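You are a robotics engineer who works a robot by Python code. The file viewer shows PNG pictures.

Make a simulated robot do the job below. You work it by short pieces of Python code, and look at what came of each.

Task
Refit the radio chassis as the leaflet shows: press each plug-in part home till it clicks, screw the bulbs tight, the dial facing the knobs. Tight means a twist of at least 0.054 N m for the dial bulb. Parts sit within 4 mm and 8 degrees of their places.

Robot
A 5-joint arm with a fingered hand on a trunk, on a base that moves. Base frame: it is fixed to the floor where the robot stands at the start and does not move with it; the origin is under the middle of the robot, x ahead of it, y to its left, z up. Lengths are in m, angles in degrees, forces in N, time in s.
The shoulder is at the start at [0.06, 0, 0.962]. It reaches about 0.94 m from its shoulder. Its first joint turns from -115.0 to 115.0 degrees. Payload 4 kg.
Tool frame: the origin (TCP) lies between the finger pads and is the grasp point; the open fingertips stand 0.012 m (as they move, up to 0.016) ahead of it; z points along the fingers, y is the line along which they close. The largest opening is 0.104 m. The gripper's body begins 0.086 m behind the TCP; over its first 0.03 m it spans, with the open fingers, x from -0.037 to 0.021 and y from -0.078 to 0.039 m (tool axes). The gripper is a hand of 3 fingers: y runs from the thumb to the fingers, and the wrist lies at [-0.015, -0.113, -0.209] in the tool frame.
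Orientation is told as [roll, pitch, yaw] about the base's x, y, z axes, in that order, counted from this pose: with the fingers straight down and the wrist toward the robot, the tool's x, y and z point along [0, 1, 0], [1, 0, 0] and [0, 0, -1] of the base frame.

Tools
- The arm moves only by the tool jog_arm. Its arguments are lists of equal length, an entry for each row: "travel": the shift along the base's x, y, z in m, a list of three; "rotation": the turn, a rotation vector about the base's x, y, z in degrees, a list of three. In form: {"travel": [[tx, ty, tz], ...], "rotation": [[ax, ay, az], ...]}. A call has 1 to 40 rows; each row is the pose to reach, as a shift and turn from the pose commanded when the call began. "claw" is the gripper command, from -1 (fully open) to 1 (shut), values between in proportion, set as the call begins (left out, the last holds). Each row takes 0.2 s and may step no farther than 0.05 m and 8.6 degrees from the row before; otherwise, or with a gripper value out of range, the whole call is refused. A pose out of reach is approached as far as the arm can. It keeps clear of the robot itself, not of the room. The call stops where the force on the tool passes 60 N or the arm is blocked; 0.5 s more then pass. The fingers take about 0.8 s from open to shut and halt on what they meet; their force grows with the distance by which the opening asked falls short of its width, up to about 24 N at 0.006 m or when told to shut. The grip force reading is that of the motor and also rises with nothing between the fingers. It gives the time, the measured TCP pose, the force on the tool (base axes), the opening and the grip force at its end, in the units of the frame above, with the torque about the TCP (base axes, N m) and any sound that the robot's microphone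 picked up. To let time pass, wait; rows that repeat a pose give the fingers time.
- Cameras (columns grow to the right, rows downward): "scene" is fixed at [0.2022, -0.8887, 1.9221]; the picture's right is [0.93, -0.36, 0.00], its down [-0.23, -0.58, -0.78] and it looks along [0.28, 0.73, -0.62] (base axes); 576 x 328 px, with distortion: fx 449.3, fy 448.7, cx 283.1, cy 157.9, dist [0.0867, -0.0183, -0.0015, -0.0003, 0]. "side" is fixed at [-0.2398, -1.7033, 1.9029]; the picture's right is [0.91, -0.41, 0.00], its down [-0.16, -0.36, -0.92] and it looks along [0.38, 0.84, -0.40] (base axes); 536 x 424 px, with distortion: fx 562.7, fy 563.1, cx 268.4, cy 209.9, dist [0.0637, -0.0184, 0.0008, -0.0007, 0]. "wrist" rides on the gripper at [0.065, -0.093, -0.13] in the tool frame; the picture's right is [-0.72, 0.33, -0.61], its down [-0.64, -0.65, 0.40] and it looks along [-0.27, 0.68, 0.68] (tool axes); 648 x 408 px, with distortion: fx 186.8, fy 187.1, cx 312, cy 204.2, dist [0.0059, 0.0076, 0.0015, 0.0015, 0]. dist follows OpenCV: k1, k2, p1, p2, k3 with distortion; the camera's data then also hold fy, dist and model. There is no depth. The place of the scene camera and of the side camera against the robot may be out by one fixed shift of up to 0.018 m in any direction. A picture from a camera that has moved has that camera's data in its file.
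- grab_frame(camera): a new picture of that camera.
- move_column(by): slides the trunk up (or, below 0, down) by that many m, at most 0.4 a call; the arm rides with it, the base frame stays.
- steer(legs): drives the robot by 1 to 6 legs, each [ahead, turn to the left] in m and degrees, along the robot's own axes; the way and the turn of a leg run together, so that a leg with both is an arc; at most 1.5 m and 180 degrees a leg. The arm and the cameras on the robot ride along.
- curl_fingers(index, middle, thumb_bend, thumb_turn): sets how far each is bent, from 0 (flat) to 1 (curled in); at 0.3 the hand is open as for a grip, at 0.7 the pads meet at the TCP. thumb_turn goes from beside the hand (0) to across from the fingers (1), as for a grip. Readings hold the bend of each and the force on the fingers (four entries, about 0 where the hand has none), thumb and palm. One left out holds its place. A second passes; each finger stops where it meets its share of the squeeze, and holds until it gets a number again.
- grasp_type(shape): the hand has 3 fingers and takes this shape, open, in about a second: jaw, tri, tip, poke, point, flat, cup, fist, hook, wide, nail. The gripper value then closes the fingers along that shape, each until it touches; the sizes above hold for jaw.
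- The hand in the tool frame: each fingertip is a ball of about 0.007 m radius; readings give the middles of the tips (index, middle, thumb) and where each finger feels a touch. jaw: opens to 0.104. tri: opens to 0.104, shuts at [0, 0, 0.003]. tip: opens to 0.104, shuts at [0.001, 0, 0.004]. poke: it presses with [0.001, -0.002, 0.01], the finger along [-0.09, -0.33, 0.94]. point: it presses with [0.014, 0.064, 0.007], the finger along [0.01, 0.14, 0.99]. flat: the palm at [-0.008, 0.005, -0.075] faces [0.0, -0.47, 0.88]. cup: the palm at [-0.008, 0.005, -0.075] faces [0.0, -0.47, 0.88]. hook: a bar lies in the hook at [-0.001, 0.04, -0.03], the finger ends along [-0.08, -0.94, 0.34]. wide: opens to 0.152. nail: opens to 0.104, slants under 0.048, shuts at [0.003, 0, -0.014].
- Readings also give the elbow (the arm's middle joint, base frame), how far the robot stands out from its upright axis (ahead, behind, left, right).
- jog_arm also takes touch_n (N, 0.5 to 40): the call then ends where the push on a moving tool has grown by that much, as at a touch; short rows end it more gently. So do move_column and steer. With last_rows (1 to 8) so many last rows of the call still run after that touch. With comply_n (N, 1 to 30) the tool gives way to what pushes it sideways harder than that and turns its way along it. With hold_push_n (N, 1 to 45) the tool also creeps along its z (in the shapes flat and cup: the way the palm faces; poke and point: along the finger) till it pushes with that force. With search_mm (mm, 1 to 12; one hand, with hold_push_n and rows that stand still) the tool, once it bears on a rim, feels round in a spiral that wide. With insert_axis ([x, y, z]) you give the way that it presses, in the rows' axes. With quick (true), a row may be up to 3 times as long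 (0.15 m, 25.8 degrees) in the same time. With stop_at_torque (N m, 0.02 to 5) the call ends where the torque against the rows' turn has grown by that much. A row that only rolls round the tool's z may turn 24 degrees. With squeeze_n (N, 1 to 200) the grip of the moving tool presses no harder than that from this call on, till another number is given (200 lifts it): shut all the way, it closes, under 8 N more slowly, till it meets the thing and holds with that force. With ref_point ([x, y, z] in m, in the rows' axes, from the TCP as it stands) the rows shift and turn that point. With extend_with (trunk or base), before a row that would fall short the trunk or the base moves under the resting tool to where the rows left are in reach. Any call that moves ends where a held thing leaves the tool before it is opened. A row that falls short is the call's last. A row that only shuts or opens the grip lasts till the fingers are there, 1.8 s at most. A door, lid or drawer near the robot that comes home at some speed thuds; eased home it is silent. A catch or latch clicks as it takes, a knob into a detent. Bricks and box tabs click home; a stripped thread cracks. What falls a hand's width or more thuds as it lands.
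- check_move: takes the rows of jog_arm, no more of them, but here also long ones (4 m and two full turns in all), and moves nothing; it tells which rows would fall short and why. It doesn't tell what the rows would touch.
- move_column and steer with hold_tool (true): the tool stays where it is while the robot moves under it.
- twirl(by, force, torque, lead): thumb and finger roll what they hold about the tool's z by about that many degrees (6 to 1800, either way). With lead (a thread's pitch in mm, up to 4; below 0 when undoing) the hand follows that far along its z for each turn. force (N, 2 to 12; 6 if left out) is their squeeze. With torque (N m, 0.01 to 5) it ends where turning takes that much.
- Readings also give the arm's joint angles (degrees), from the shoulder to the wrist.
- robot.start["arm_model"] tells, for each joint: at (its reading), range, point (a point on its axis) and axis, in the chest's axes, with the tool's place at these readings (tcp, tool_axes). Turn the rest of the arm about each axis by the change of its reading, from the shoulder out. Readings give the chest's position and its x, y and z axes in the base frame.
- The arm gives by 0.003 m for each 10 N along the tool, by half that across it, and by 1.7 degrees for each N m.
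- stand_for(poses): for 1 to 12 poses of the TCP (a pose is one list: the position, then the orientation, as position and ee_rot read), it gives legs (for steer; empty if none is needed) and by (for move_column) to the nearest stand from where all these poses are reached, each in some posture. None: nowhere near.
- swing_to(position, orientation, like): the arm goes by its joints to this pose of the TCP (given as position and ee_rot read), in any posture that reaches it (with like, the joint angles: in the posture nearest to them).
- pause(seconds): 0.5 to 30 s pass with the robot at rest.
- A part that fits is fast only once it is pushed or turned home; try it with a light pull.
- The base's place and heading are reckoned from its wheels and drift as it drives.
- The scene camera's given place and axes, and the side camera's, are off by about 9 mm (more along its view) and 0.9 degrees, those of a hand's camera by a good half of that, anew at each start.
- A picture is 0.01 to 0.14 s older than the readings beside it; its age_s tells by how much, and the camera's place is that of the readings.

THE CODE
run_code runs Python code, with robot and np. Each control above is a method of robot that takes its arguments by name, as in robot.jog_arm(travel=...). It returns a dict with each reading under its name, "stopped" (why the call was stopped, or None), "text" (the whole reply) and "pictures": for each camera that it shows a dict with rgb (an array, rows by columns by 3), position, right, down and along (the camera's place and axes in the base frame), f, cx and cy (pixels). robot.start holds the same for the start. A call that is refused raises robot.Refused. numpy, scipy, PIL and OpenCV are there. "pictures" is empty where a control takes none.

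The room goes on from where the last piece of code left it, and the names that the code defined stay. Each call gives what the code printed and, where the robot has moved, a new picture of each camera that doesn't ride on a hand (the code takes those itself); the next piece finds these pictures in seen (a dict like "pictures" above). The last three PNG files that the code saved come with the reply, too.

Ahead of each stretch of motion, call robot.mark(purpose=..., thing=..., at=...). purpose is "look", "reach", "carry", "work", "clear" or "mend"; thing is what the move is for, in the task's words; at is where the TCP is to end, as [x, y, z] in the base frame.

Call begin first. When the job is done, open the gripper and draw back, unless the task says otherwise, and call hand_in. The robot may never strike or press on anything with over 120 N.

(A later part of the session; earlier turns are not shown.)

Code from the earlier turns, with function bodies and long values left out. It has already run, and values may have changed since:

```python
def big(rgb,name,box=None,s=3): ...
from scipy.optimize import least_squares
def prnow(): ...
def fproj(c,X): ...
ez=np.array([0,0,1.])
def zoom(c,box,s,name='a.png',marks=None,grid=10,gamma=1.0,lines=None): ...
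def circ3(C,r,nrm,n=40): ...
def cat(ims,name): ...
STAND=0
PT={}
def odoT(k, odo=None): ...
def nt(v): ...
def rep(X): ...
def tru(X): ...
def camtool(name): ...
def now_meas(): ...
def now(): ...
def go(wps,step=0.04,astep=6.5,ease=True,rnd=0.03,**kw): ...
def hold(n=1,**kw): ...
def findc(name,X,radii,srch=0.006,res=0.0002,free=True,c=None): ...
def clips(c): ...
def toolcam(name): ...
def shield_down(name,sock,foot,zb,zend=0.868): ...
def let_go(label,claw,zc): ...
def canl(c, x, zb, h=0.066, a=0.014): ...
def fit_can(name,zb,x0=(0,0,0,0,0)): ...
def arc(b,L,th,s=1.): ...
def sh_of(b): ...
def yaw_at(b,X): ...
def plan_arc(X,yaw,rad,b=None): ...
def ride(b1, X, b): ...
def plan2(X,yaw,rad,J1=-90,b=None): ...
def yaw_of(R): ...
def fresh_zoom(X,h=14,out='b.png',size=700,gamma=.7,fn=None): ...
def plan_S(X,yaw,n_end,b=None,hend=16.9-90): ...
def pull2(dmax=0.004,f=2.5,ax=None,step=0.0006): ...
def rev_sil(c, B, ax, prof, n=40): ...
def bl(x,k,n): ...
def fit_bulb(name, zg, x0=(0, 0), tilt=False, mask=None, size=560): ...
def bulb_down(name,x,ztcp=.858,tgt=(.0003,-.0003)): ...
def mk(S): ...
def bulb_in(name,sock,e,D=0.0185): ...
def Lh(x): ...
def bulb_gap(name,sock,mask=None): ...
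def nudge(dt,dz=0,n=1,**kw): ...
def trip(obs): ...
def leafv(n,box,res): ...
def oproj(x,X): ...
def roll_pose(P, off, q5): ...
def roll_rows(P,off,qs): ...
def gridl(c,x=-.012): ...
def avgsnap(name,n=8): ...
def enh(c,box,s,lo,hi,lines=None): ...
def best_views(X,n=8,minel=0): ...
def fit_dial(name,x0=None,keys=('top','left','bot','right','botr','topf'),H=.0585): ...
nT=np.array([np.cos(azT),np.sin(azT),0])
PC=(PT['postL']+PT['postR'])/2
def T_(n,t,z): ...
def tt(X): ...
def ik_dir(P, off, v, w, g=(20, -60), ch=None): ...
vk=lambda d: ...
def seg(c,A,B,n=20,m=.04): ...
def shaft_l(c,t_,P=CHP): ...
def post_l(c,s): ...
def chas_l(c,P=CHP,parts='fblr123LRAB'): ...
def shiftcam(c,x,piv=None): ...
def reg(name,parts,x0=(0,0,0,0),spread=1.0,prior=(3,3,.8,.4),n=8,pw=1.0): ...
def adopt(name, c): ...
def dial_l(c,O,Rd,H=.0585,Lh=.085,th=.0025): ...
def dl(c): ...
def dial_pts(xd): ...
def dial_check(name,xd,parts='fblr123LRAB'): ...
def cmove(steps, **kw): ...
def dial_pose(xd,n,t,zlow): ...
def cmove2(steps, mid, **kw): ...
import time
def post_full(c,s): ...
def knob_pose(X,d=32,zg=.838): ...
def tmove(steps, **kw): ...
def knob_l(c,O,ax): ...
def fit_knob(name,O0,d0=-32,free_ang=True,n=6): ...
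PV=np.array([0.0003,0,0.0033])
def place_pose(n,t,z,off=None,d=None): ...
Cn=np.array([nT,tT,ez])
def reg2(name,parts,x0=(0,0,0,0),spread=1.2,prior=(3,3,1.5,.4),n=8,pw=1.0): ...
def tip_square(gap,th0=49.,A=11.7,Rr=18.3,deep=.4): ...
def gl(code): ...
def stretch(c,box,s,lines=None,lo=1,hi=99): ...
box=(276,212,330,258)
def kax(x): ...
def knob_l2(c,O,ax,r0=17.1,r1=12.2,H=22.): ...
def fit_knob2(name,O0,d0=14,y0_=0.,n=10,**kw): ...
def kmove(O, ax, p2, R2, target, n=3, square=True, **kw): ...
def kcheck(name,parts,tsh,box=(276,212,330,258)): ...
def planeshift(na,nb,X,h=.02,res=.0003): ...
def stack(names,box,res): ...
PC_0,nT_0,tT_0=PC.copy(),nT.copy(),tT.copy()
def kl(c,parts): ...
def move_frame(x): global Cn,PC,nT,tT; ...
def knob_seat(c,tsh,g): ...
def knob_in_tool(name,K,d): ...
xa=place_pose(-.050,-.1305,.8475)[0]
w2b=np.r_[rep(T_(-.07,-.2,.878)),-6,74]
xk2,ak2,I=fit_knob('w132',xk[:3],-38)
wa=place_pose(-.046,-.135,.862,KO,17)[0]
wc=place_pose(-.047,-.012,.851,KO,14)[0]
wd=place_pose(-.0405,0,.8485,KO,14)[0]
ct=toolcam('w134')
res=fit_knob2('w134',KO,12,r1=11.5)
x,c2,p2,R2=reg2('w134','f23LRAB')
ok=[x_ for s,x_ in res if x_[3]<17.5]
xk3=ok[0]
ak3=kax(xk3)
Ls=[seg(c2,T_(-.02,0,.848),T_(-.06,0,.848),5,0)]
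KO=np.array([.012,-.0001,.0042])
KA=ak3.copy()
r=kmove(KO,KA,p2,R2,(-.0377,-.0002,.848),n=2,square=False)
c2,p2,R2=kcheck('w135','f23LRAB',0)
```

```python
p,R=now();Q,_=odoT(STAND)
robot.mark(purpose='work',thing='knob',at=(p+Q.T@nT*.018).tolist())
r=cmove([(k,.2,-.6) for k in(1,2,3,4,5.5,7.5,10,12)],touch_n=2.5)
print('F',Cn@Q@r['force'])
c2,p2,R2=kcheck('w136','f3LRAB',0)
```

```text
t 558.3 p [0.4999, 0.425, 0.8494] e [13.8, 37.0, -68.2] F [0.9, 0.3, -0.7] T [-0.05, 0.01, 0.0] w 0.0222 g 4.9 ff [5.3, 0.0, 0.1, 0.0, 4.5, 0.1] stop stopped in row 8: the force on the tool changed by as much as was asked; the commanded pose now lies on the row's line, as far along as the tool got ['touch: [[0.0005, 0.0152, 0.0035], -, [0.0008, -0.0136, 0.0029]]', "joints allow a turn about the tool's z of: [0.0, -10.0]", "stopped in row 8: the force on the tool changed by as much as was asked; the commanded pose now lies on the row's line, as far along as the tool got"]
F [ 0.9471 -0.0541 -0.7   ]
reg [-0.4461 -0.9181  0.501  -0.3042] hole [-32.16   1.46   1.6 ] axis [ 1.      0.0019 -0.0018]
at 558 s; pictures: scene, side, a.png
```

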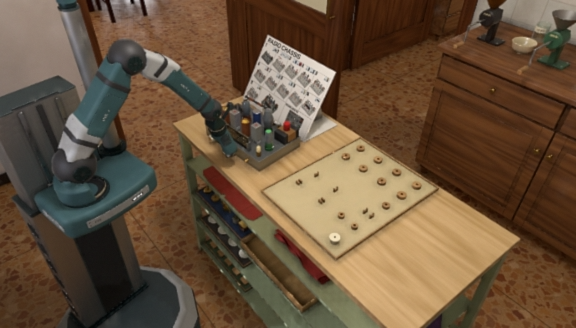

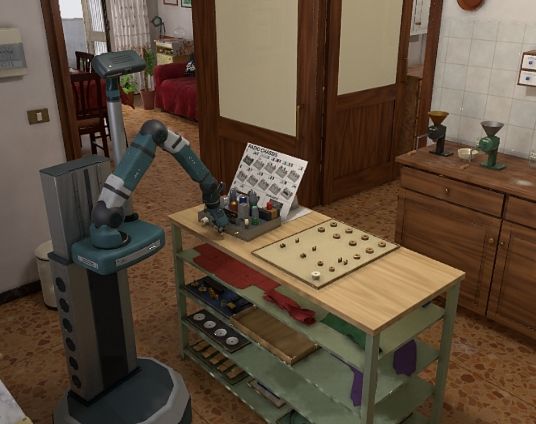

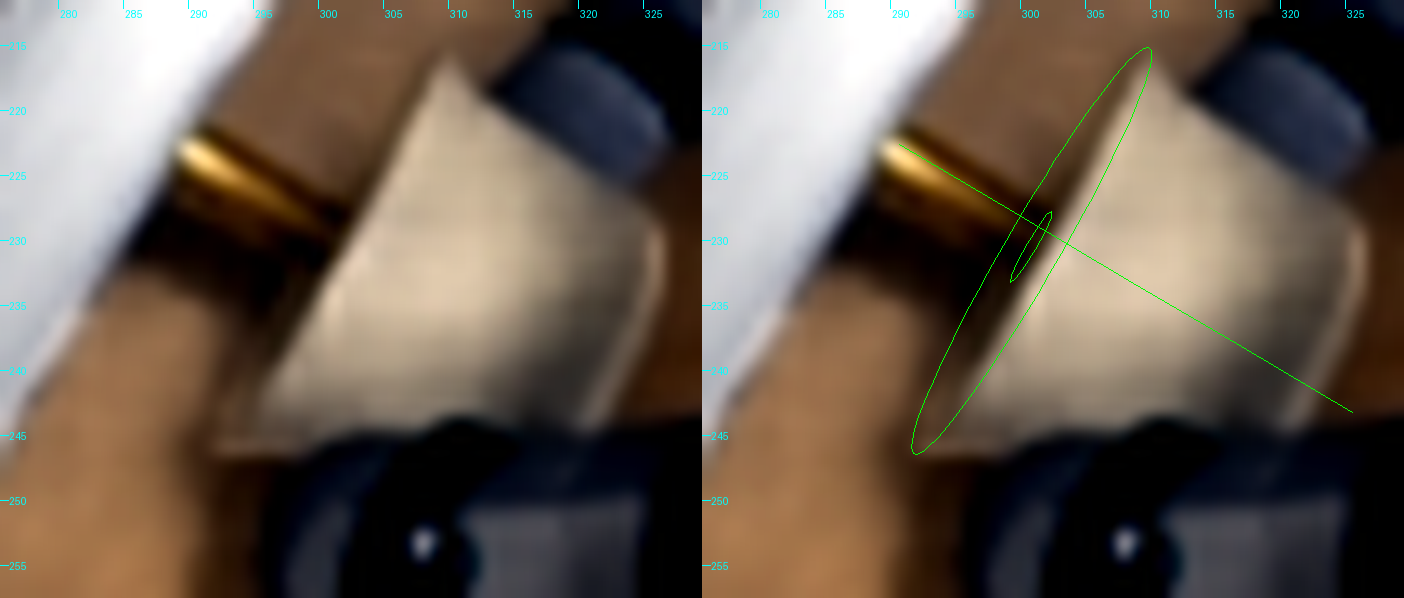

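```python
pm=now_meas()[0]
r=cmove([(k,0,0) for k in(1,2.5,4,6,8,10,11.5,13)],touch_n=4)
print('F',Cn@Q@r['force'],Cn@Q@(now_meas()[0]-pm)*1000)
c2,p2,R2=kcheck('w137','f3LRAB',0)
```

```text
t 560.2 p [0.5113, 0.4304, 0.8491] e [13.9, 37.0, -68.1] F [-0.5, -1.7, -0.7] T [-0.03, 0.02, -0.02] w 0.0222 g 5.5 ff [5.4, 0.1, 0.0, 0.0, 4.0, 0.1] stop None ['touch: [[0.0009, 0.0145, 0.0044], -, [0.0008, -0.0131, 0.0033]]', "joints allow a turn about the tool's z of: [0.0, -10.0]"]
F [-1.0932 -1.3946 -0.7   ] [12.5888  0.8016 -0.3   ]
reg [-1.7035  0.3196  0.3262 -0.3712] hole [-19.42   1.72   1.22] axis [ 1.      0.001  -0.0007]
at 560 s; pictures: scene, side, a.png
```

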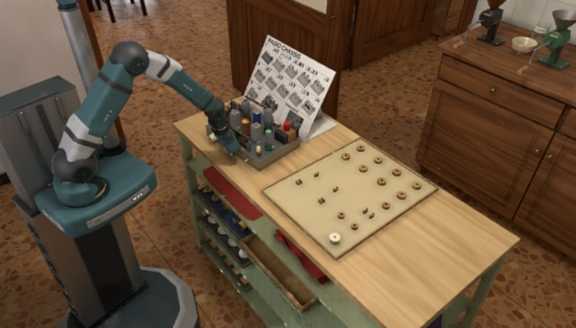

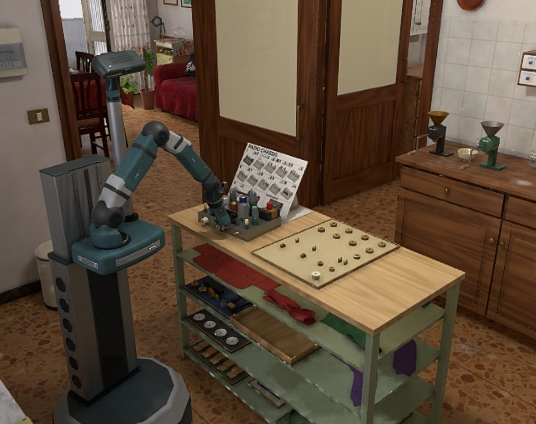

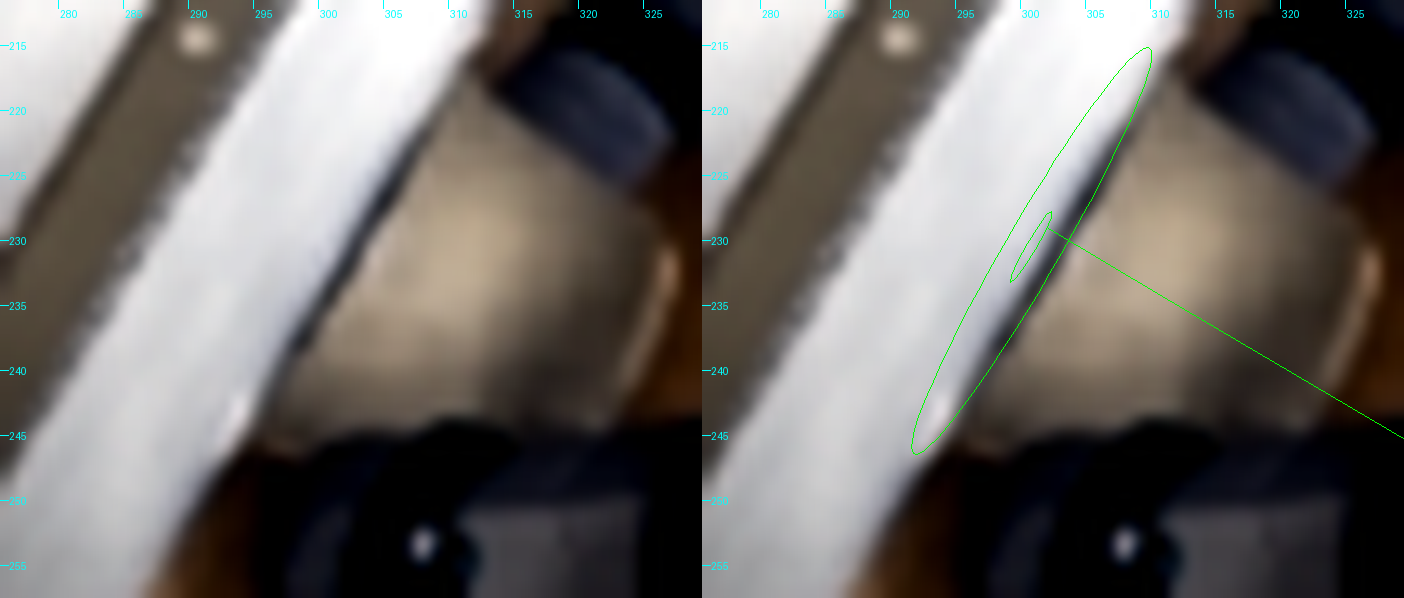

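```python
pm=now_meas()[0]
r=cmove([(k,-.5,0) for k in(.5,2.5,4.5,6.5,8,9.5,10.5,10.5,10.5)],squeeze_n=18)
print('F',Cn@Q@r['mean force'],Cn@Q@(now_meas()[0]-pm)*1000)
c2,p2,R2=kcheck('w138','f3LRAB',0)
print(planeshift('w137','w138',T_(0,-.085,.908),h=.02),planeshift('w137','w138',T_(-.05,-.16,.823)))
```

```text
t 562.1 p [0.5152, 0.4303, 0.8474] e [13.4, 37.0, -68.5] F [-12.2, -4.7, -1.2] T [-0.04, 0.07, -0.04] w 0.0202 g 17.8 ff [17.6, 0.1, 0.0, 0.0, 17.7, 0.1] stop None ['mean force: [-12.47, -4.87, -1.2]', 'touch: [[0.001, 0.0144, 0.0039], -, [-0.0023, -0.0141, 0.0035]]', "joints allow a turn about the tool's z of: [0.0, -10.0]"]
F [-13.3869   0.0865  -1.2   ] [ 3.5866 -1.5351 -1.7   ]
reg [-4.3119  0.1132  2.4762 -0.2279] hole [-17.02   1.14   2.38] axis [ 1.      0.0031 -0.0067]
(array([2.7166, 0.0004, 0.    ]), np.float32(0.95339936)) (array([-0.2982,  0.0331,  0.    ]), np.float32(0.95000416))
at 562 s; pictures: scene, side, a.png
```

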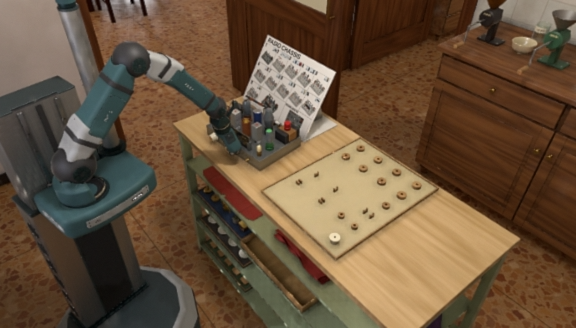

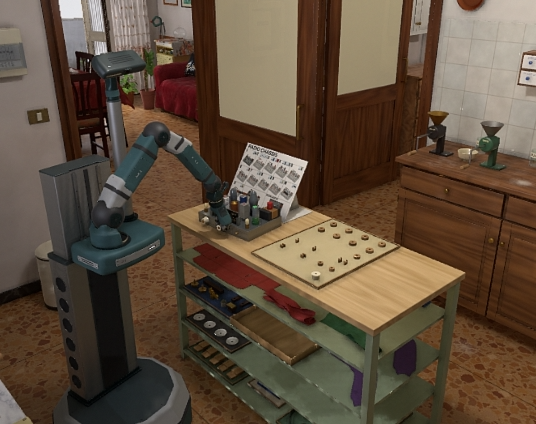

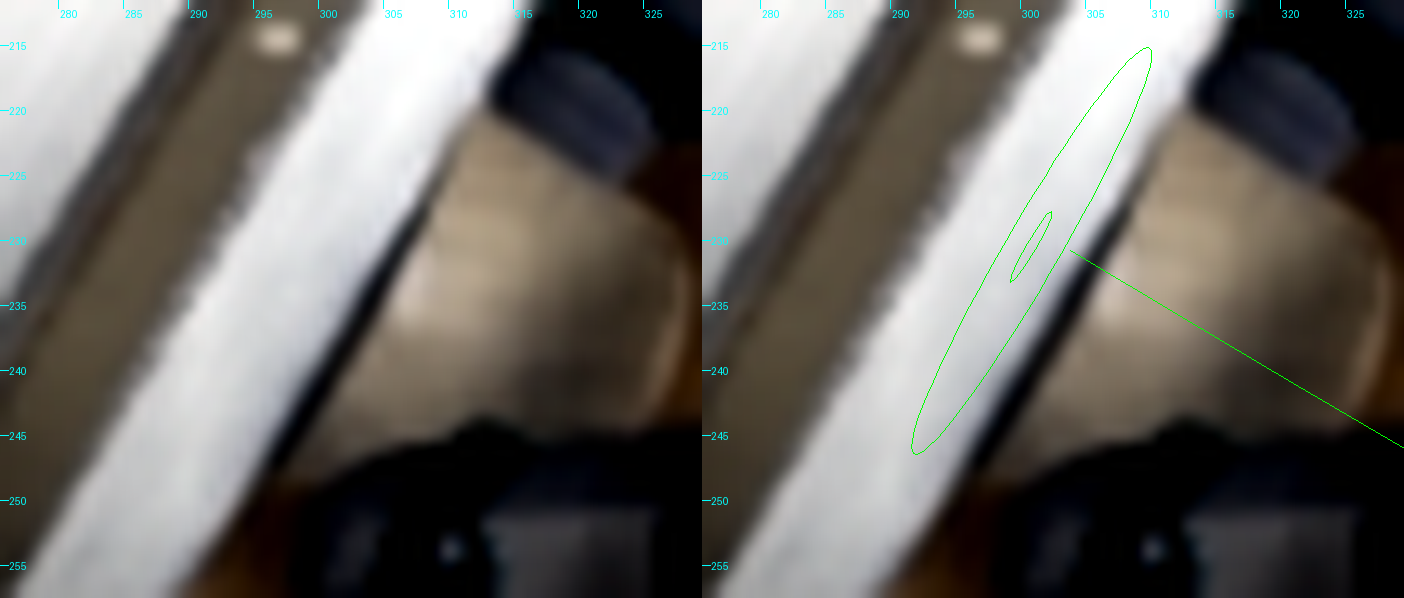

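```python
r=cmove([(-3.5,0,0),(-6.5,0,0),(-6.5,0,0)]);print('F',Cn@Q@r['force'])
p,R=now()
xg,Rg,q,e=knob_pose(PT['knob3'],32,.8392);hov=np.r_[xg[:3]-.03*Rg[:,2]+[0,0,.012],xg[3:]]
robot.mark(purpose='clear',thing='knob',at=(p-.045*R[:,2]).tolist())
r=hold(2,claw=1-.034/.052)
a,b=prnow()
w1=np.r_[p-.045*R[:,2]-Q.T@nT*.008,a,b];w2=np.r_[rep(T_(-.075,-.17,.905)),0,80];w3=np.r_[rep(T_(-.09,-.4,.895)),20,70]
r=go([w1],step=.015)
time.sleep(.3);c=avgsnap('w139',8)
robot.mark(purpose='reach',thing='knob',at=hov[:3].tolist())
r=go([w2,w3,hov],claw=1-.040/.052,rnd=.05)
time.sleep(.4);c=avgsnap('w140',8)
x,c2,p2,R2=reg2('w139','fr3LRAB',x0=(-3,-1,0,-.2),prior=(10,10,1.5,2));print(x)
move_frame(x-[-.7,-1,0,-.2]);x,c2,p2,R2=reg2('w139','fr3LRAB');print(x,PC-PC_0)
zoom(c2,(190,110,350,340),5,'a.png',lines=kl(c2,'fr3LRAB')+knob_seat(c2,0,.002)+knob_seat(c2,.1,.002),gamma=.8)
big(c['rgb'],'b.png',None,2)
Y,uv,rr,I=findc('w140',PT['knob3'],(.003,.0171),srch=.005);print(Y-PT['knob3'],rr)
p,R=camtool('w140');O=R.T@(Y-p);print(O);xk,ak,I=fit_knob('w140',O,-32);print(xk,p+R@xk[:3]-PT['knob3']);I.save('c.png');print(nt(PT['knob3']),nt(PT['trayFR']))
```

```text
t 562.8 p [0.5129, 0.4296, 0.8505] e [14.1, 36.9, -68.0] F [-4.8, -1.8, -1.5] T [0.0, 0.02, 0.05] w 0.0202 g 18.1 ff [17.0, 0.0, 0.1, 0.0, 15.8, 0.1] stop None ['touch: [[0.0022, 0.0153, 0.0037], -, [0.0015, -0.0128, 0.0032]]', "joints allow a turn about the tool's z of: [0.0, -10.0]"]
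F [-5.1254  0.1026 -1.5   ]
t 564.9 p [0.5124, 0.4296, 0.8501] e [14.3, 36.8, -67.9] F [0.8, 0.5, -0.3] T [-0.02, -0.03, 0.01] w 0.0324 g 0.1 ff [0.0, 0.0, 0.0, 0.0, 0.0, 0.0] stop None ['mean force: [-0.77, -0.11, 0.09]', "joints allow a turn about the tool's z of: [0.0, -10.0]"]
t 566.3 p [0.507, 0.4001, 0.8863] e [14.5, 36.9, -70.7] F [0.0, -0.1, -0.9] T [0.03, 0.01, 0.01] w 0.0324 g 0.1 ff [0.0, 0.0, 0.1, 0.0, 0.0, 0.0] stop None ["joints allow a turn about the tool's z of: [0.0, -10.0]"]
t 569.9 p [0.6511, -0.1254, 0.8685] e [58.0, -0.3, -81.0] F [-0.9, -0.7, 1.0] T [-0.02, 0.01, -0.02] w 0.0372 g 0.0 ff [0.1, 0.0, 0.0, 0.1, 0.0, 0.0] stop None ["joints allow a turn about the tool's z of: [0.0, 0.0]"]
[-4.1551 -0.9451  0.222  -0.1672]
[-0.7019 -1.0188  0.2298 -0.1893] [0.0084 0.0043 0.    ]
[0.0012 0.0005 0.    ] [0.0023 0.017 ]
[-0.0002 -0.002   0.0345]
[ -0.0012  -0.0006   0.0368 -33.4104   0.628 ] [ 0.0029 -0.0006 -0.002 ]
[ 0.6246 -0.298   0.8503] [ 0.5821 -0.3506  0.8261]
at 570 s; pictures: scene, side, a.png, b.png, c.png
```

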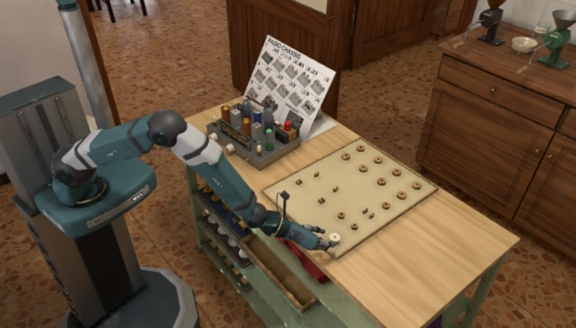

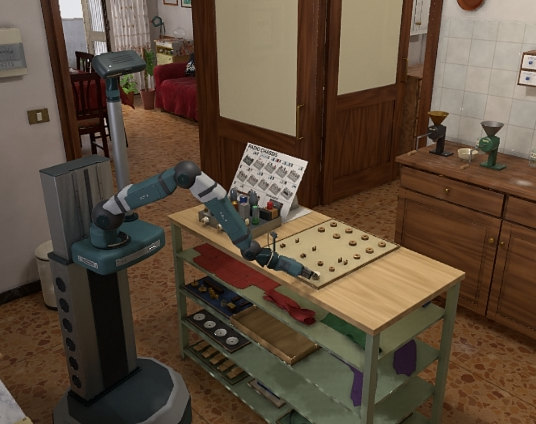

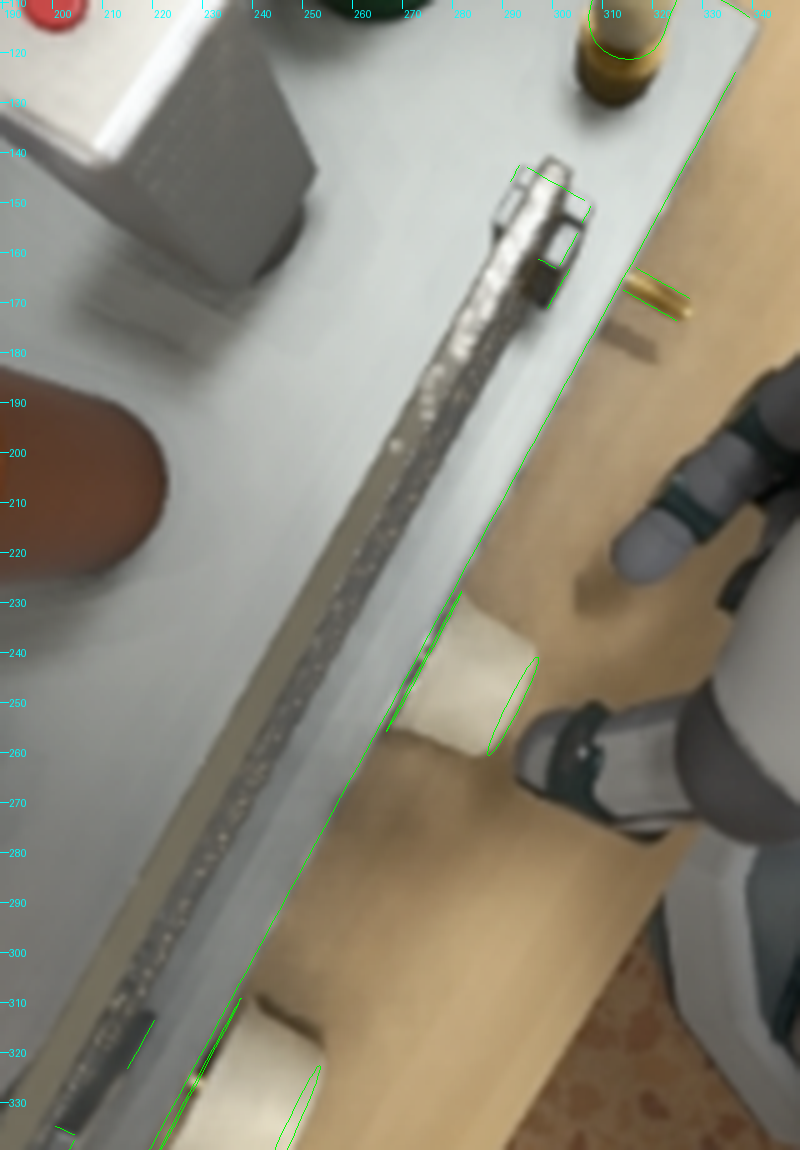

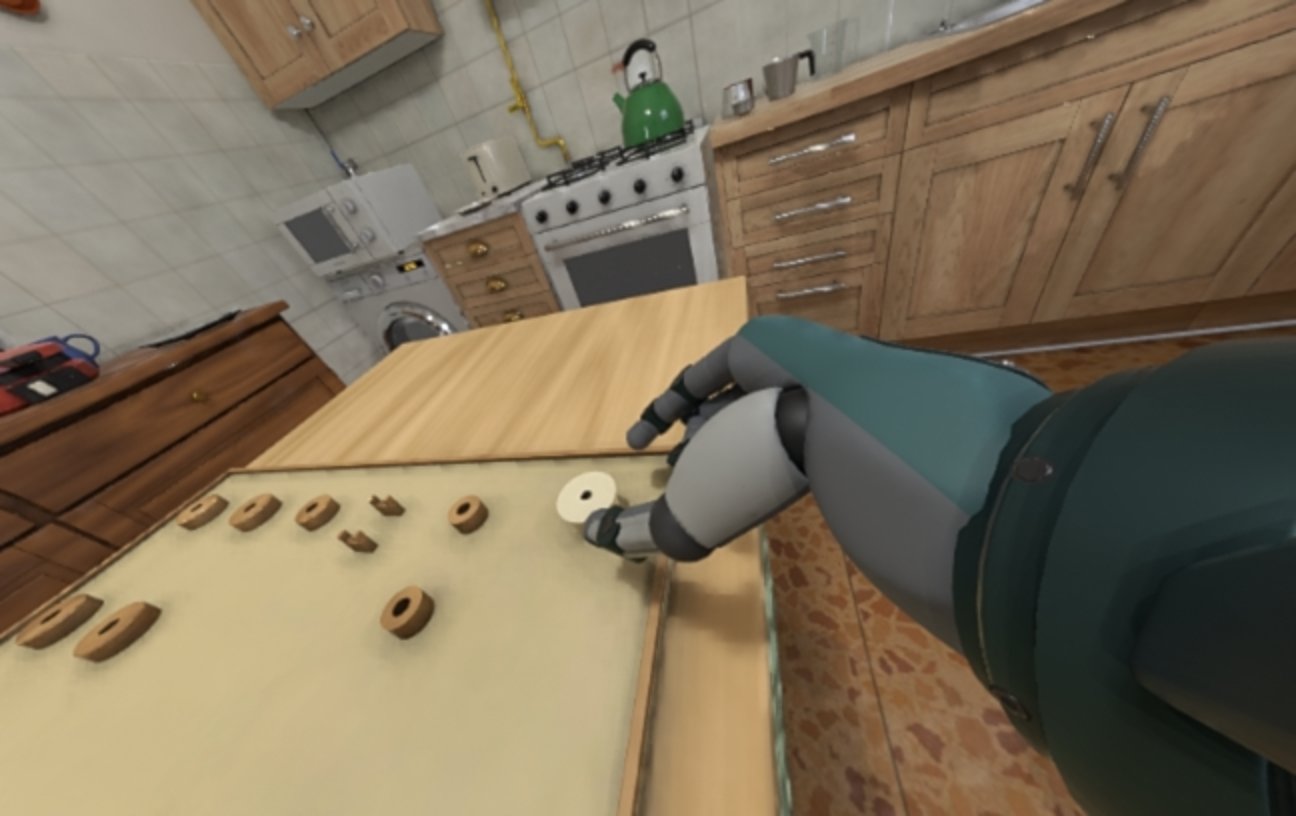

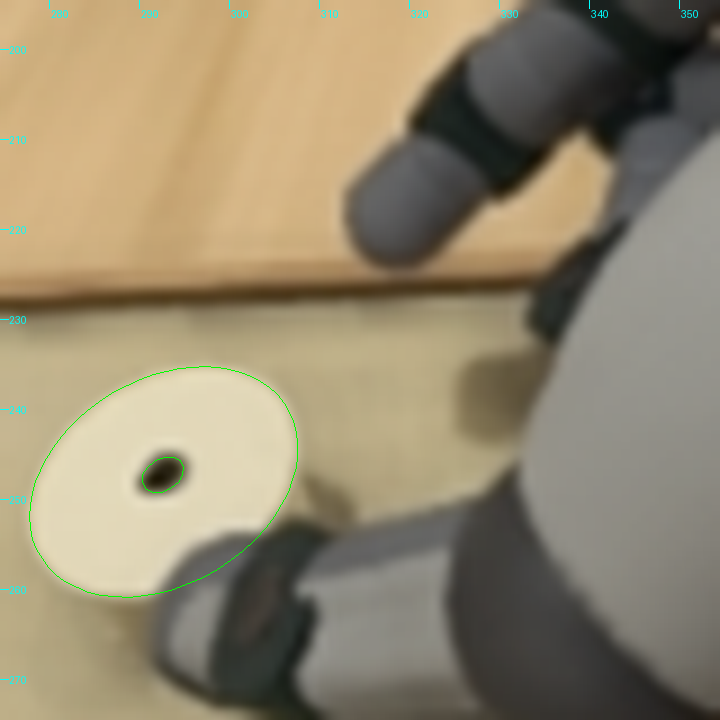

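```python
K3=PT['knob3']+[.0018,.0005,-.0006]
xg,Rg,q,e=knob_pose(K3,35,.8392)
robot.mark(purpose='reach',thing='knob',at=xg[:3].tolist())
pre=np.r_[xg[:3]-.016*Rg[:,2]+[0,0,.001],xg[3:]]
r=go([pre,xg],step=.008,rnd=.008,touch_n=2.5)
O,xk=knob_in_tool('w141',K3,35);print(r['fingertips'])
```

```text
t 572.0 p [0.6788, -0.1216, 0.8403] e [54.9, 0.3, -78.8] F [0.1, -0.3, 0.1] T [0.02, 0.0, -0.01] w 0.0372 g 0.0 ff [0.0, 0.0, 0.0, 0.0, 0.0, 0.0] stop None ["joints allow a turn about the tool's z of: [0.0, 0.0]"]
top [ 0.0082 -0.0009 -0.0037] forward,lateral,up of tips (mm) [-1.1 -0.9 10.9]
top [ 0.0078 -0.0001 -0.0027] forward,lateral,up of tips (mm) [-0.6 -0.1  9.9]
[-34.9862  -1.4991] [0.0027 0.0172]
[[-0.0001, 0.026, 0.0034], [-0.0094, -0.004, -0.0469], [-0.0002, -0.0278, 0.0027]]
at 572 s; pictures: scene, side, a.png
```

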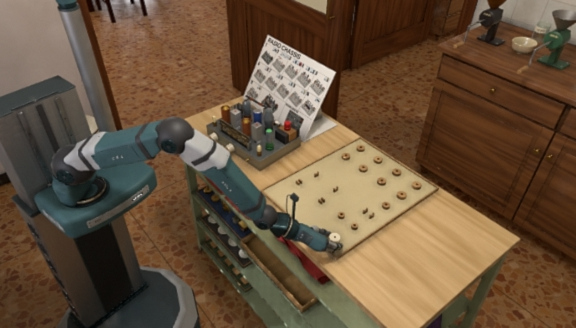

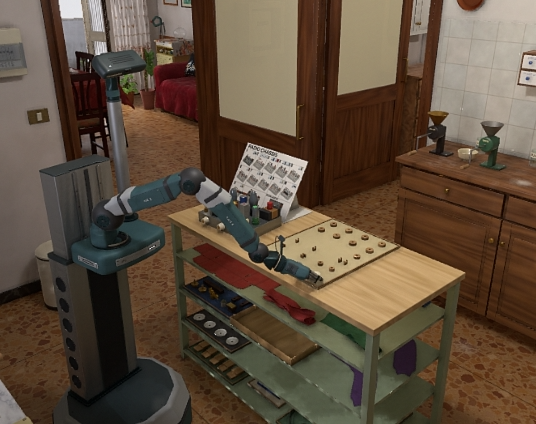

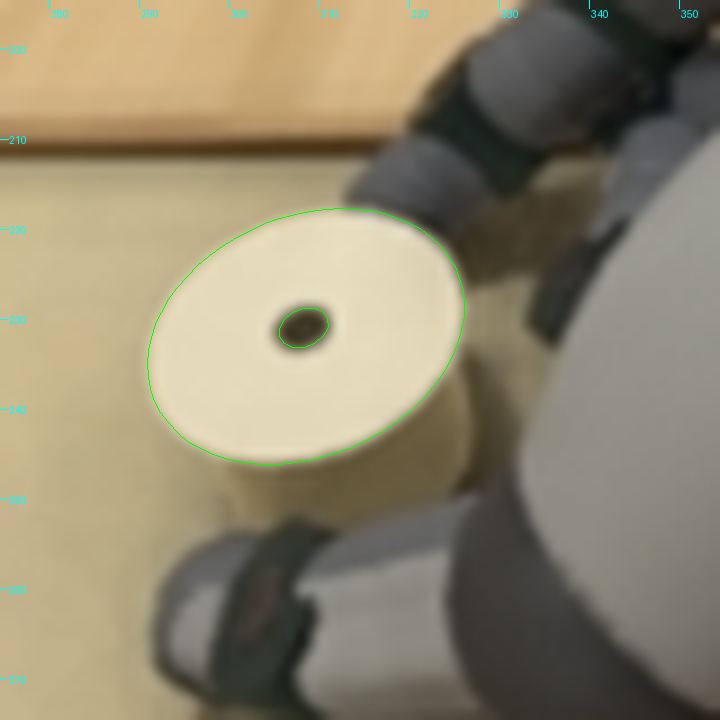

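```python
r=tmove([(-.5,0,0)]*3,claw=1,squeeze_n=5)
O,xk=knob_in_tool('w142',K3,35);print(r['fingertips'],r['width'])
assert .020<r['width']<.027 and r['grip_force']>3
xa=place_pose(-.050,-.1305,.8475)[0]
p,R=now();a,b=prnow()
w1=np.r_[p+[-.006,0,.04],a-1,b]
w2=np.r_[rep(T_(-.08,-.38,.89)),12,70]
w2b=np.r_[rep(T_(-.075,-.2,.876)),-10,75]
w3=place_pose(-.064,-.135,.856)[0]
robot.mark(purpose='carry',thing='knob',at=xa[:3].tolist())
r=go([w1,w2,w2b,w3,xa],step=.032,astep=5.5,rnd=.03)
time.sleep(.5)
c=avgsnap('w143',8)
xk2,ak2,I=fit_knob('w143',xk[:3],-35);print(xk2);I.save('b.png');print(r['fingertips'],r.get('touch'))
x,c2,p2,R2=reg2('w143','fr3RB',spread=2);print(x,'pivot',tt(p2+R2@PV),Cn@R2)
zoom(c2,(160,165,330,400),4,'c.png',lines=kl(c2,'fr3RB')+knob_seat(c2,0,.002),gamma=.8)
```

```text
t 573.5 p [0.678, -0.1216, 0.8401] e [54.9, 0.3, -78.9] F [-0.2, 0.2, 0.6] T [-0.01, -0.03, -0.01] w 0.02 g 5.3 ff [5.6, 0.1, 0.0, 0.0, 5.7, 0.1] stop None ['mean force: [0.03, -0.15, 0.06]', 'touch: [[0.0005, 0.0139, 0.0029], -, [-0.0001, -0.0159, 0.0018]]', "joints allow a turn about the tool's z of: [0.0, 0.0]"]
top [ 0.0081 -0.0002 -0.0031] forward,lateral,up of tips (mm) [-0.8 -0.2 10.4]
top [ 0.0082 -0.0005 -0.0035] forward,lateral,up of tips (mm) [-1.  -0.5 10.8]
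[-35.2578  -0.6819] [0.0026 0.0173]
[[-0.0001, 0.0191, 0.0054], [-0.0091, -0.0041, -0.0538], [0.0003, -0.0222, 0.0038]] 0.02
Traceback (most recent call last):
  File "code265", line 3, in <module>
    assert .020<r['width']<.027 and r['grip_force']>3
           ^^^^^^^^^^^^^^^^^^^^^^^^^^^^^^^^^^^^^^^^^^
AssertionError
at 573 s; pictures: scene, side, a.png
```

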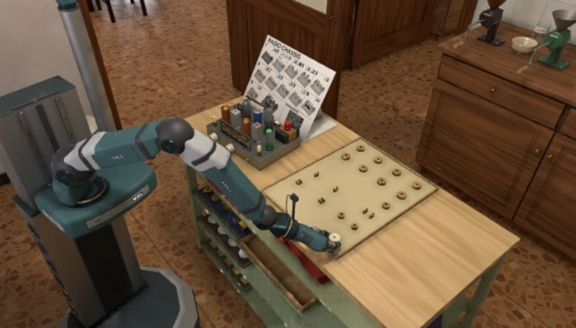

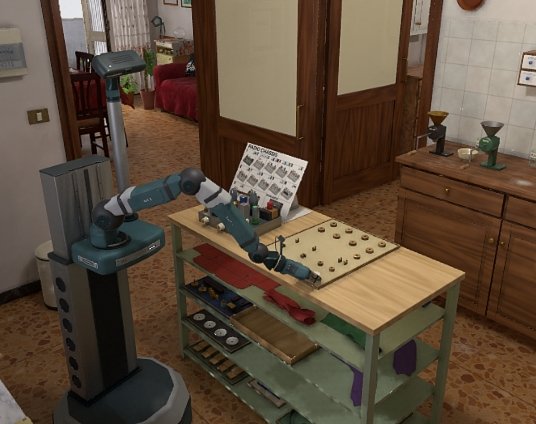

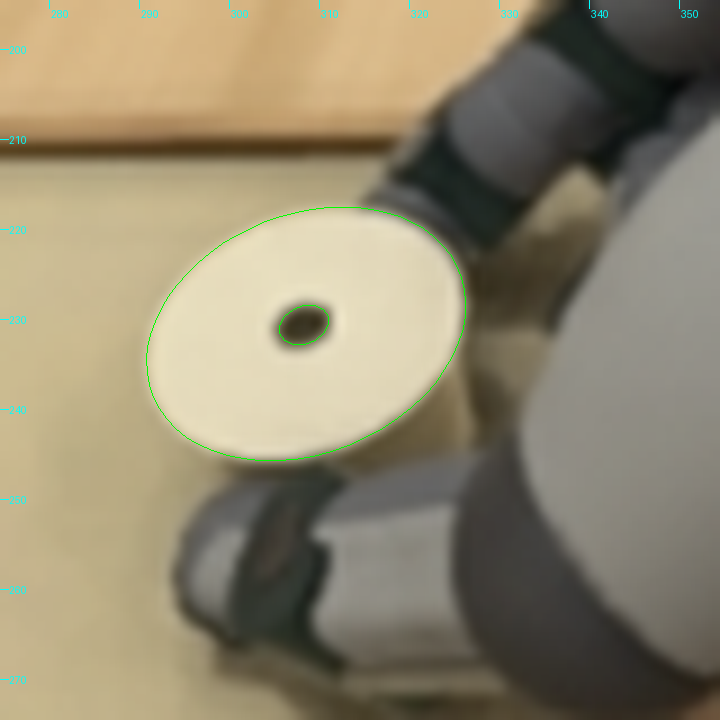

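```python
xa=place_pose(-.050,-.1305,.8475)[0]
p,R=now();a,b=prnow()
w1=np.r_[p+[-.006,0,.04],a-1,b]
w2=np.r_[rep(T_(-.08,-.38,.89)),12,70]
w2b=np.r_[rep(T_(-.075,-.2,.876)),-10,75]
w3=place_pose(-.064,-.135,.856)[0]
robot.mark(purpose='carry',thing='knob',at=xa[:3].tolist())
r=go([w1,w2,w2b,w3,xa],step=.032,astep=5.5,rnd=.03)
time.sleep(.5)
c=avgsnap('w143',8)
xk2,ak2,I=fit_knob('w143',xk[:3],-35);print(xk2);I.save('b.png');print(r['fingertips'],r.get('touch'))
x,c2,p2,R2=reg2('w143','fr3RB',spread=2);print(x,'pivot',tt(p2+R2@PV),Cn@R2)
zoom(c2,(160,165,330,400),4,'c.png',lines=kl(c2,'fr3RB')+knob_seat(c2,0,.002),gamma=.8)
```

```text
t 577.3 p [0.546, 0.2997, 0.8513] e [18.3, 33.3, -68.2] F [-0.2, 0.2, -0.6] T [0.02, -0.01, 0.01] w 0.0199 g 4.7 ff [5.7, 0.0, 0.1, 0.1, 5.6, 0.0] stop None ['touch: [[-0.0004, 0.0144, 0.0026], -, [0.0002, -0.0161, 0.0031]]', "joints allow a turn about the tool's z of: [20.0, 0.0]"]
[  0.0085  -0.0003  -0.0032 -33.9448  -0.9939]
[[-0.0001, 0.0191, 0.0054], [-0.0078, -0.0036, -0.0569], [0.0003, -0.0222, 0.0038]] [[-0.0004, 0.0144, 0.0026], None, [0.0002, -0.0161, 0.0031]]
[ 0.061  -0.8635 -1.5374 -0.1563] pivot [-0.0508 -0.1321  0.8476] [[ 0.95    0.0004  0.3123]
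 [-0.1712 -0.8355  0.5221]
 [ 0.2611 -0.5495 -0.7936]]
at 577 s; pictures: scene, side, b.png, c.png
```

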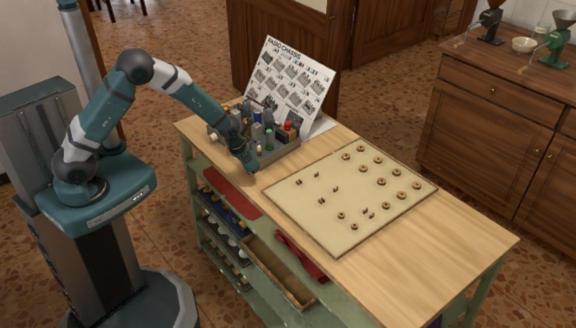

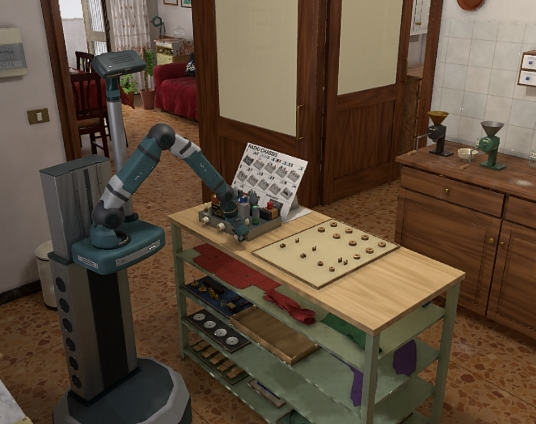

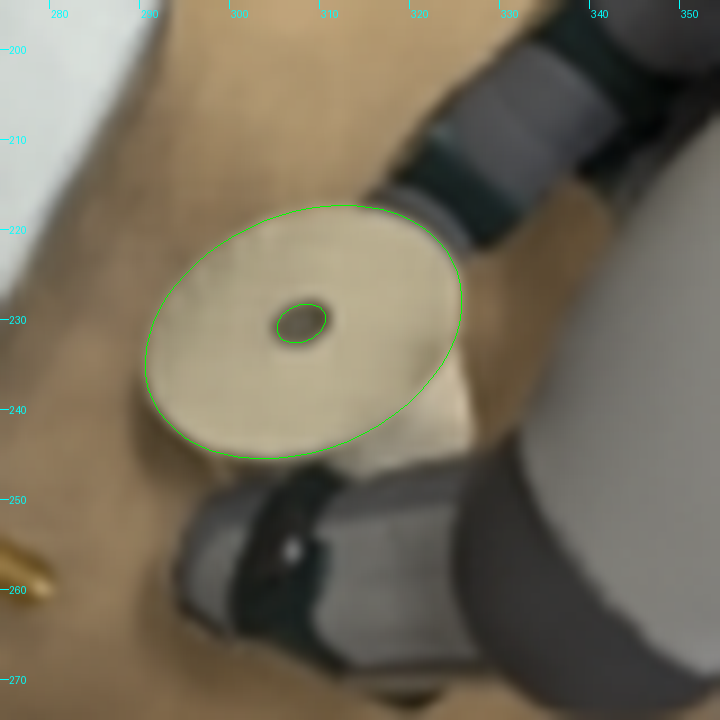

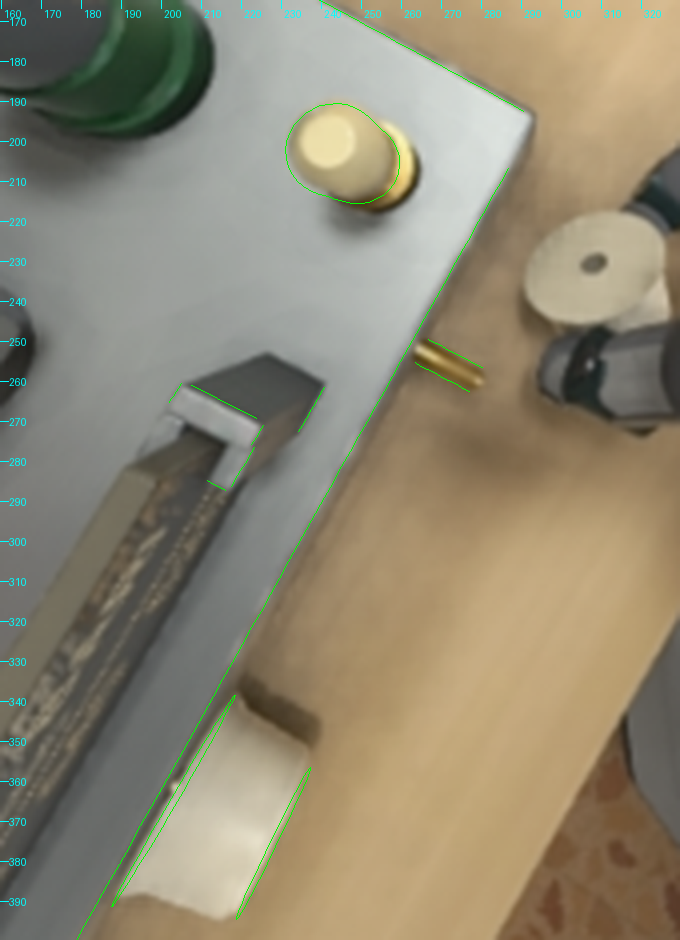

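```python
r=tip_square(13.8,th0=52.5,A=10.8,Rr=16.8,deep=.6)
time.sleep(.4)
c=avgsnap('w144',8);print(r['fingertips'],r.get('touch'))
x,c2,p2,R2=reg2('w144','fr3RB');print(x,'pivot',tt(p2+R2@PV))
stretch(c2,(276,205,336,265),12,lo=5).save('a.png')
```

```text
t 579.5 p [0.5583, 0.3046, 0.8504] e [18.4, 33.2, -67.6] F [-0.3, 0.2, -0.2] T [0.01, 0.0, -0.01] w 0.0216 g 4.7 ff [5.3, 0.0, 0.0, 0.1, 5.1, 0.0] stop stopped in row 7: the force on the tool changed by as much as was asked; the commanded pose now lies on the row's line, as far along as the tool got ['touch: [[-0.0014, 0.0138, 0.0032], -, [0.0007, -0.0148, 0.0024]]', "joints allow a turn about the tool's z of: [20.0, 0.0]", "stopped in row 7: the force on the tool changed by as much as was asked; the commanded pose now lies on the row's line, as far along as the tool got"]
moved [14.8941 -0.1166 -0.0837]
t 582.0 p [0.5711, 0.3007, 0.8634] e [18.4, 33.2, -68.0] F [-3.2, -0.6, -0.3] T [0.02, -0.01, 0.01] w 0.0176 g 4.9 ff [2.8, 2.1, 0.1, 0.0, 3.2, 0.0] stop None ['touch: [[0.0012, 0.0177, -0.0154], [-0.0058, 0.0032, -0.0297], [-0.0003, -0.0127, -0.0047]]', "joints allow a turn about the tool's z of: [20.0, 0.0]"]
arc [ 9.703  -8.323  12.6482] moved [10.4553 -8.3509 13.    ] F [-3.1954  0.624  -0.3   ]
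[[0.0009, 0.0132, 0.0034], [-0.008, -0.0023, -0.0543], [-0.0005, -0.0158, 0.0032]] [[0.0012, 0.0177, -0.0154], [-0.0058, 0.0032, -0.0297], [-0.0003, -0.0127, -0.0047]]
[-0.2075 -0.6569 -2.3568 -0.4758] pivot [-0.026  -0.1394  0.8581]
at 582 s; pictures: scene, side, a.png
```

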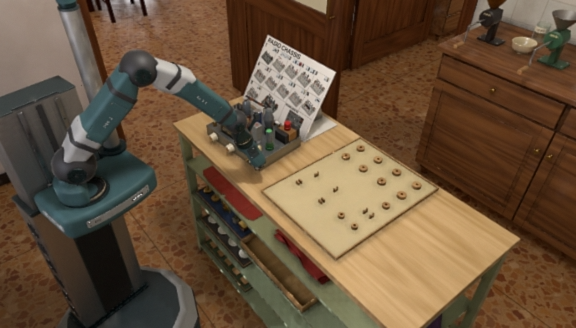

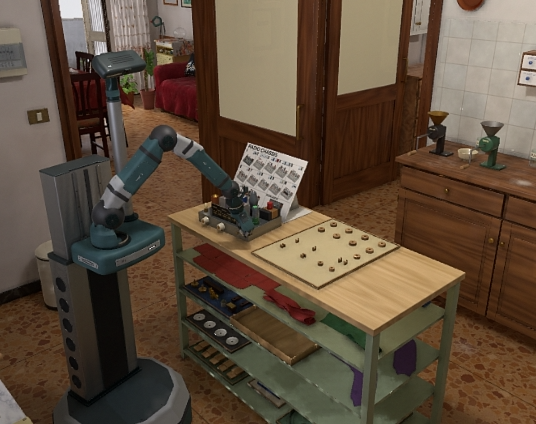

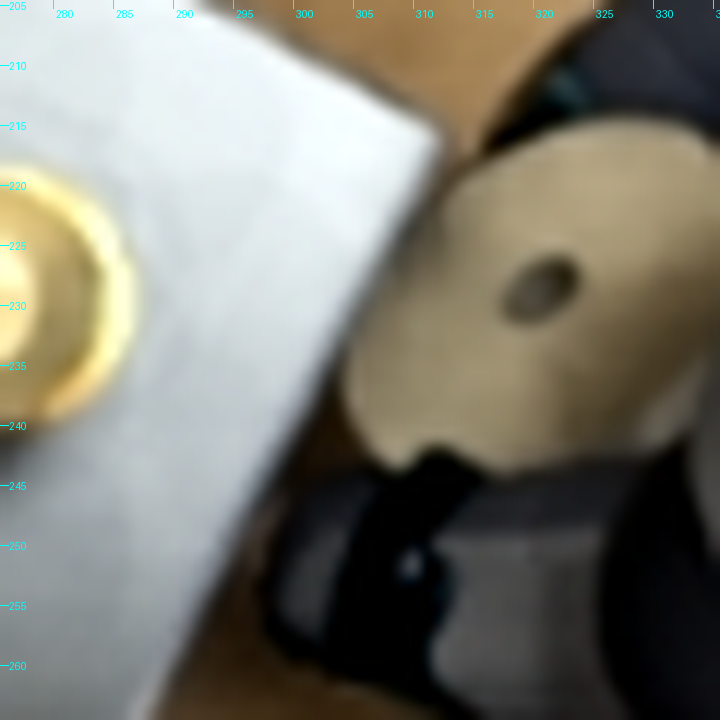

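```python
c=avgsnap('w145',12);ct=toolcam('w145')
def knob_l3(c,O,ax):
    L=fproj(c,circ3(O,.0172,ax,80));m=(L[:,0]<333)&(L[:,1]<240);idx=np.where(m)[0]
    segs=np.split(idx,np.where(np.diff(idx)>1)[0]+1);return [L[s] for s in segs if len(s)>3]+[fproj(c,circ3(O,.0027,ax,14))]
# hand-picked rim points for a start
pts=np.array([(304.3,235.5),(305,231),(308,225.5),(312,220.5),(318,216.7),(324,214.5),(330,214.5),(334,216.5),(306,240.5),(308.5,243.3)]);hole=np.array([320.5,228.6])
def res_(x):
    L=fproj(ct,circ3(x[:3],.0172,kax(x),400));return np.r_[[np.linalg.norm(L-p_,axis=1).min() for p_ in pts],2*(fproj(ct,x[:3])[0]-hole)]
s=least_squares(res_,[.003,0,-.018,-35,0],x_scale=[.001]*3+[2,2],diff_step=None);xq=s.x;aq=kax(xq);print(xq,s.cost)
zoom(ct,(285,195,365,275),11,'a.png',lines=[fproj(ct,circ3(xq[:3],.0172,aq)),fproj(ct,circ3(xq[:3]-aq*.022,.012,aq))],gamma=.7)
for P_ in r['touch']:
    d=np.array(P_)-xq[:3];print('touch depth',-(d@aq),'radius',np.linalg.norm(d-aq*(d@aq)))
print(r['finger forces'],r['bend'])
```

```text
[  0.0026   0.0022  -0.0139 -21.1446  -5.5779] 0.11848852453943848
touch depth 0.0022799366681096897 radius 0.01550638604551614
touch depth 0.002234437989144947 radius 0.017781515082148758
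touch depth 0.0045589516534687916 radius 0.01712602160651802
[2.8, 2.1, 0.1, 0.0, 3.2, 0.0] [0.66, 0.98, 0.63, 1.0]
at 582 s; pictures: a.png
```

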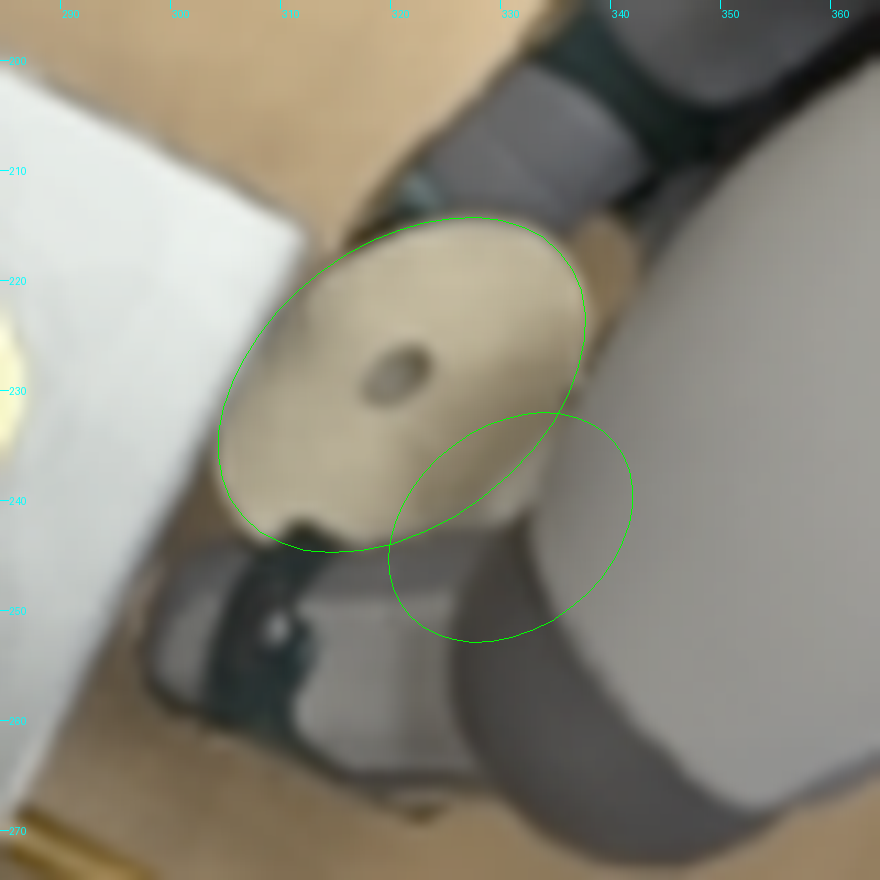

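```python
KB=xq[:3]-aq*.022
spot=T_(-.062,-.19,.825);print(nt(spot))
xs,Rs,q,e=ik_dir(rep(spot),KB,vk(-28),ez,(30,60));print(xs,q,e)
Q,_=odoT(STAND);print('wrist',nt(tru(xs[:3]+Rs@[-.015,-.113,-.209])),'thumb',tt(tru(xs[:3]+Rs@[0,-.035,0])),'index',tt(tru(xs[:3]+Rs@[0,.035,0])),tt(PT['trayFL']))
robot.mark(purpose='mend',thing='knob',at=xs[:3].tolist())
p,R=now();a,b=prnow()
w1=np.r_[p-Q.T@nT*.022+[0,0,.004],a,b]
w2=xs+[0,0,.018,0,0];w3=xs+[0,0,.005,0,0]
r=go([w1,w2,w3],step=.015,astep=5,rnd=.012)
time.sleep(.3);c=avgsnap('w146',8);ct=toolcam('w146');print(r['finger forces'],r.get('touch'))
zoom(ct,(285,195,365,275),9,'a.png',lines=[fproj(ct,circ3(xq[:3],.0172,aq))],gamma=.7)
big(c['rgb'],'b.png',None,2)
```

```text
[0.6011 0.0837 0.825 ]
[ 0.5632  0.2531  0.8379 30.9598 72.2493] [-60.9132  49.0095 129.6263 -66.5956  72.2493] 1.1642938444447004e-15
wrist [0.3917 0.1231 0.9228] thumb [-0.06   -0.1484  0.8379] index [-0.0402 -0.2156  0.8379] [-0.0881 -0.2436  0.8261]
t 585.3 p [0.5622, 0.2541, 0.8431] e [61.9, 0.1, -51.9] F [-0.2, 0.4, -1.0] T [-0.02, -0.01, -0.01] w 0.0153 g 4.7 ff [4.0, 0.0, 0.1, 0.1, 3.6, 0.1] stop None ['touch: [[0.0013, 0.0178, -0.016], -, [0.0009, -0.0115, -0.0052]]', "joints allow a turn about the tool's z of: [0.0, 0.0]"]
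[4.0, 0.0, 0.1, 0.1, 3.6, 0.1] [[0.0013, 0.0178, -0.016], None, [0.0009, -0.0115, -0.0052]]
at 585 s; pictures: scene, side, a.png, b.png
```

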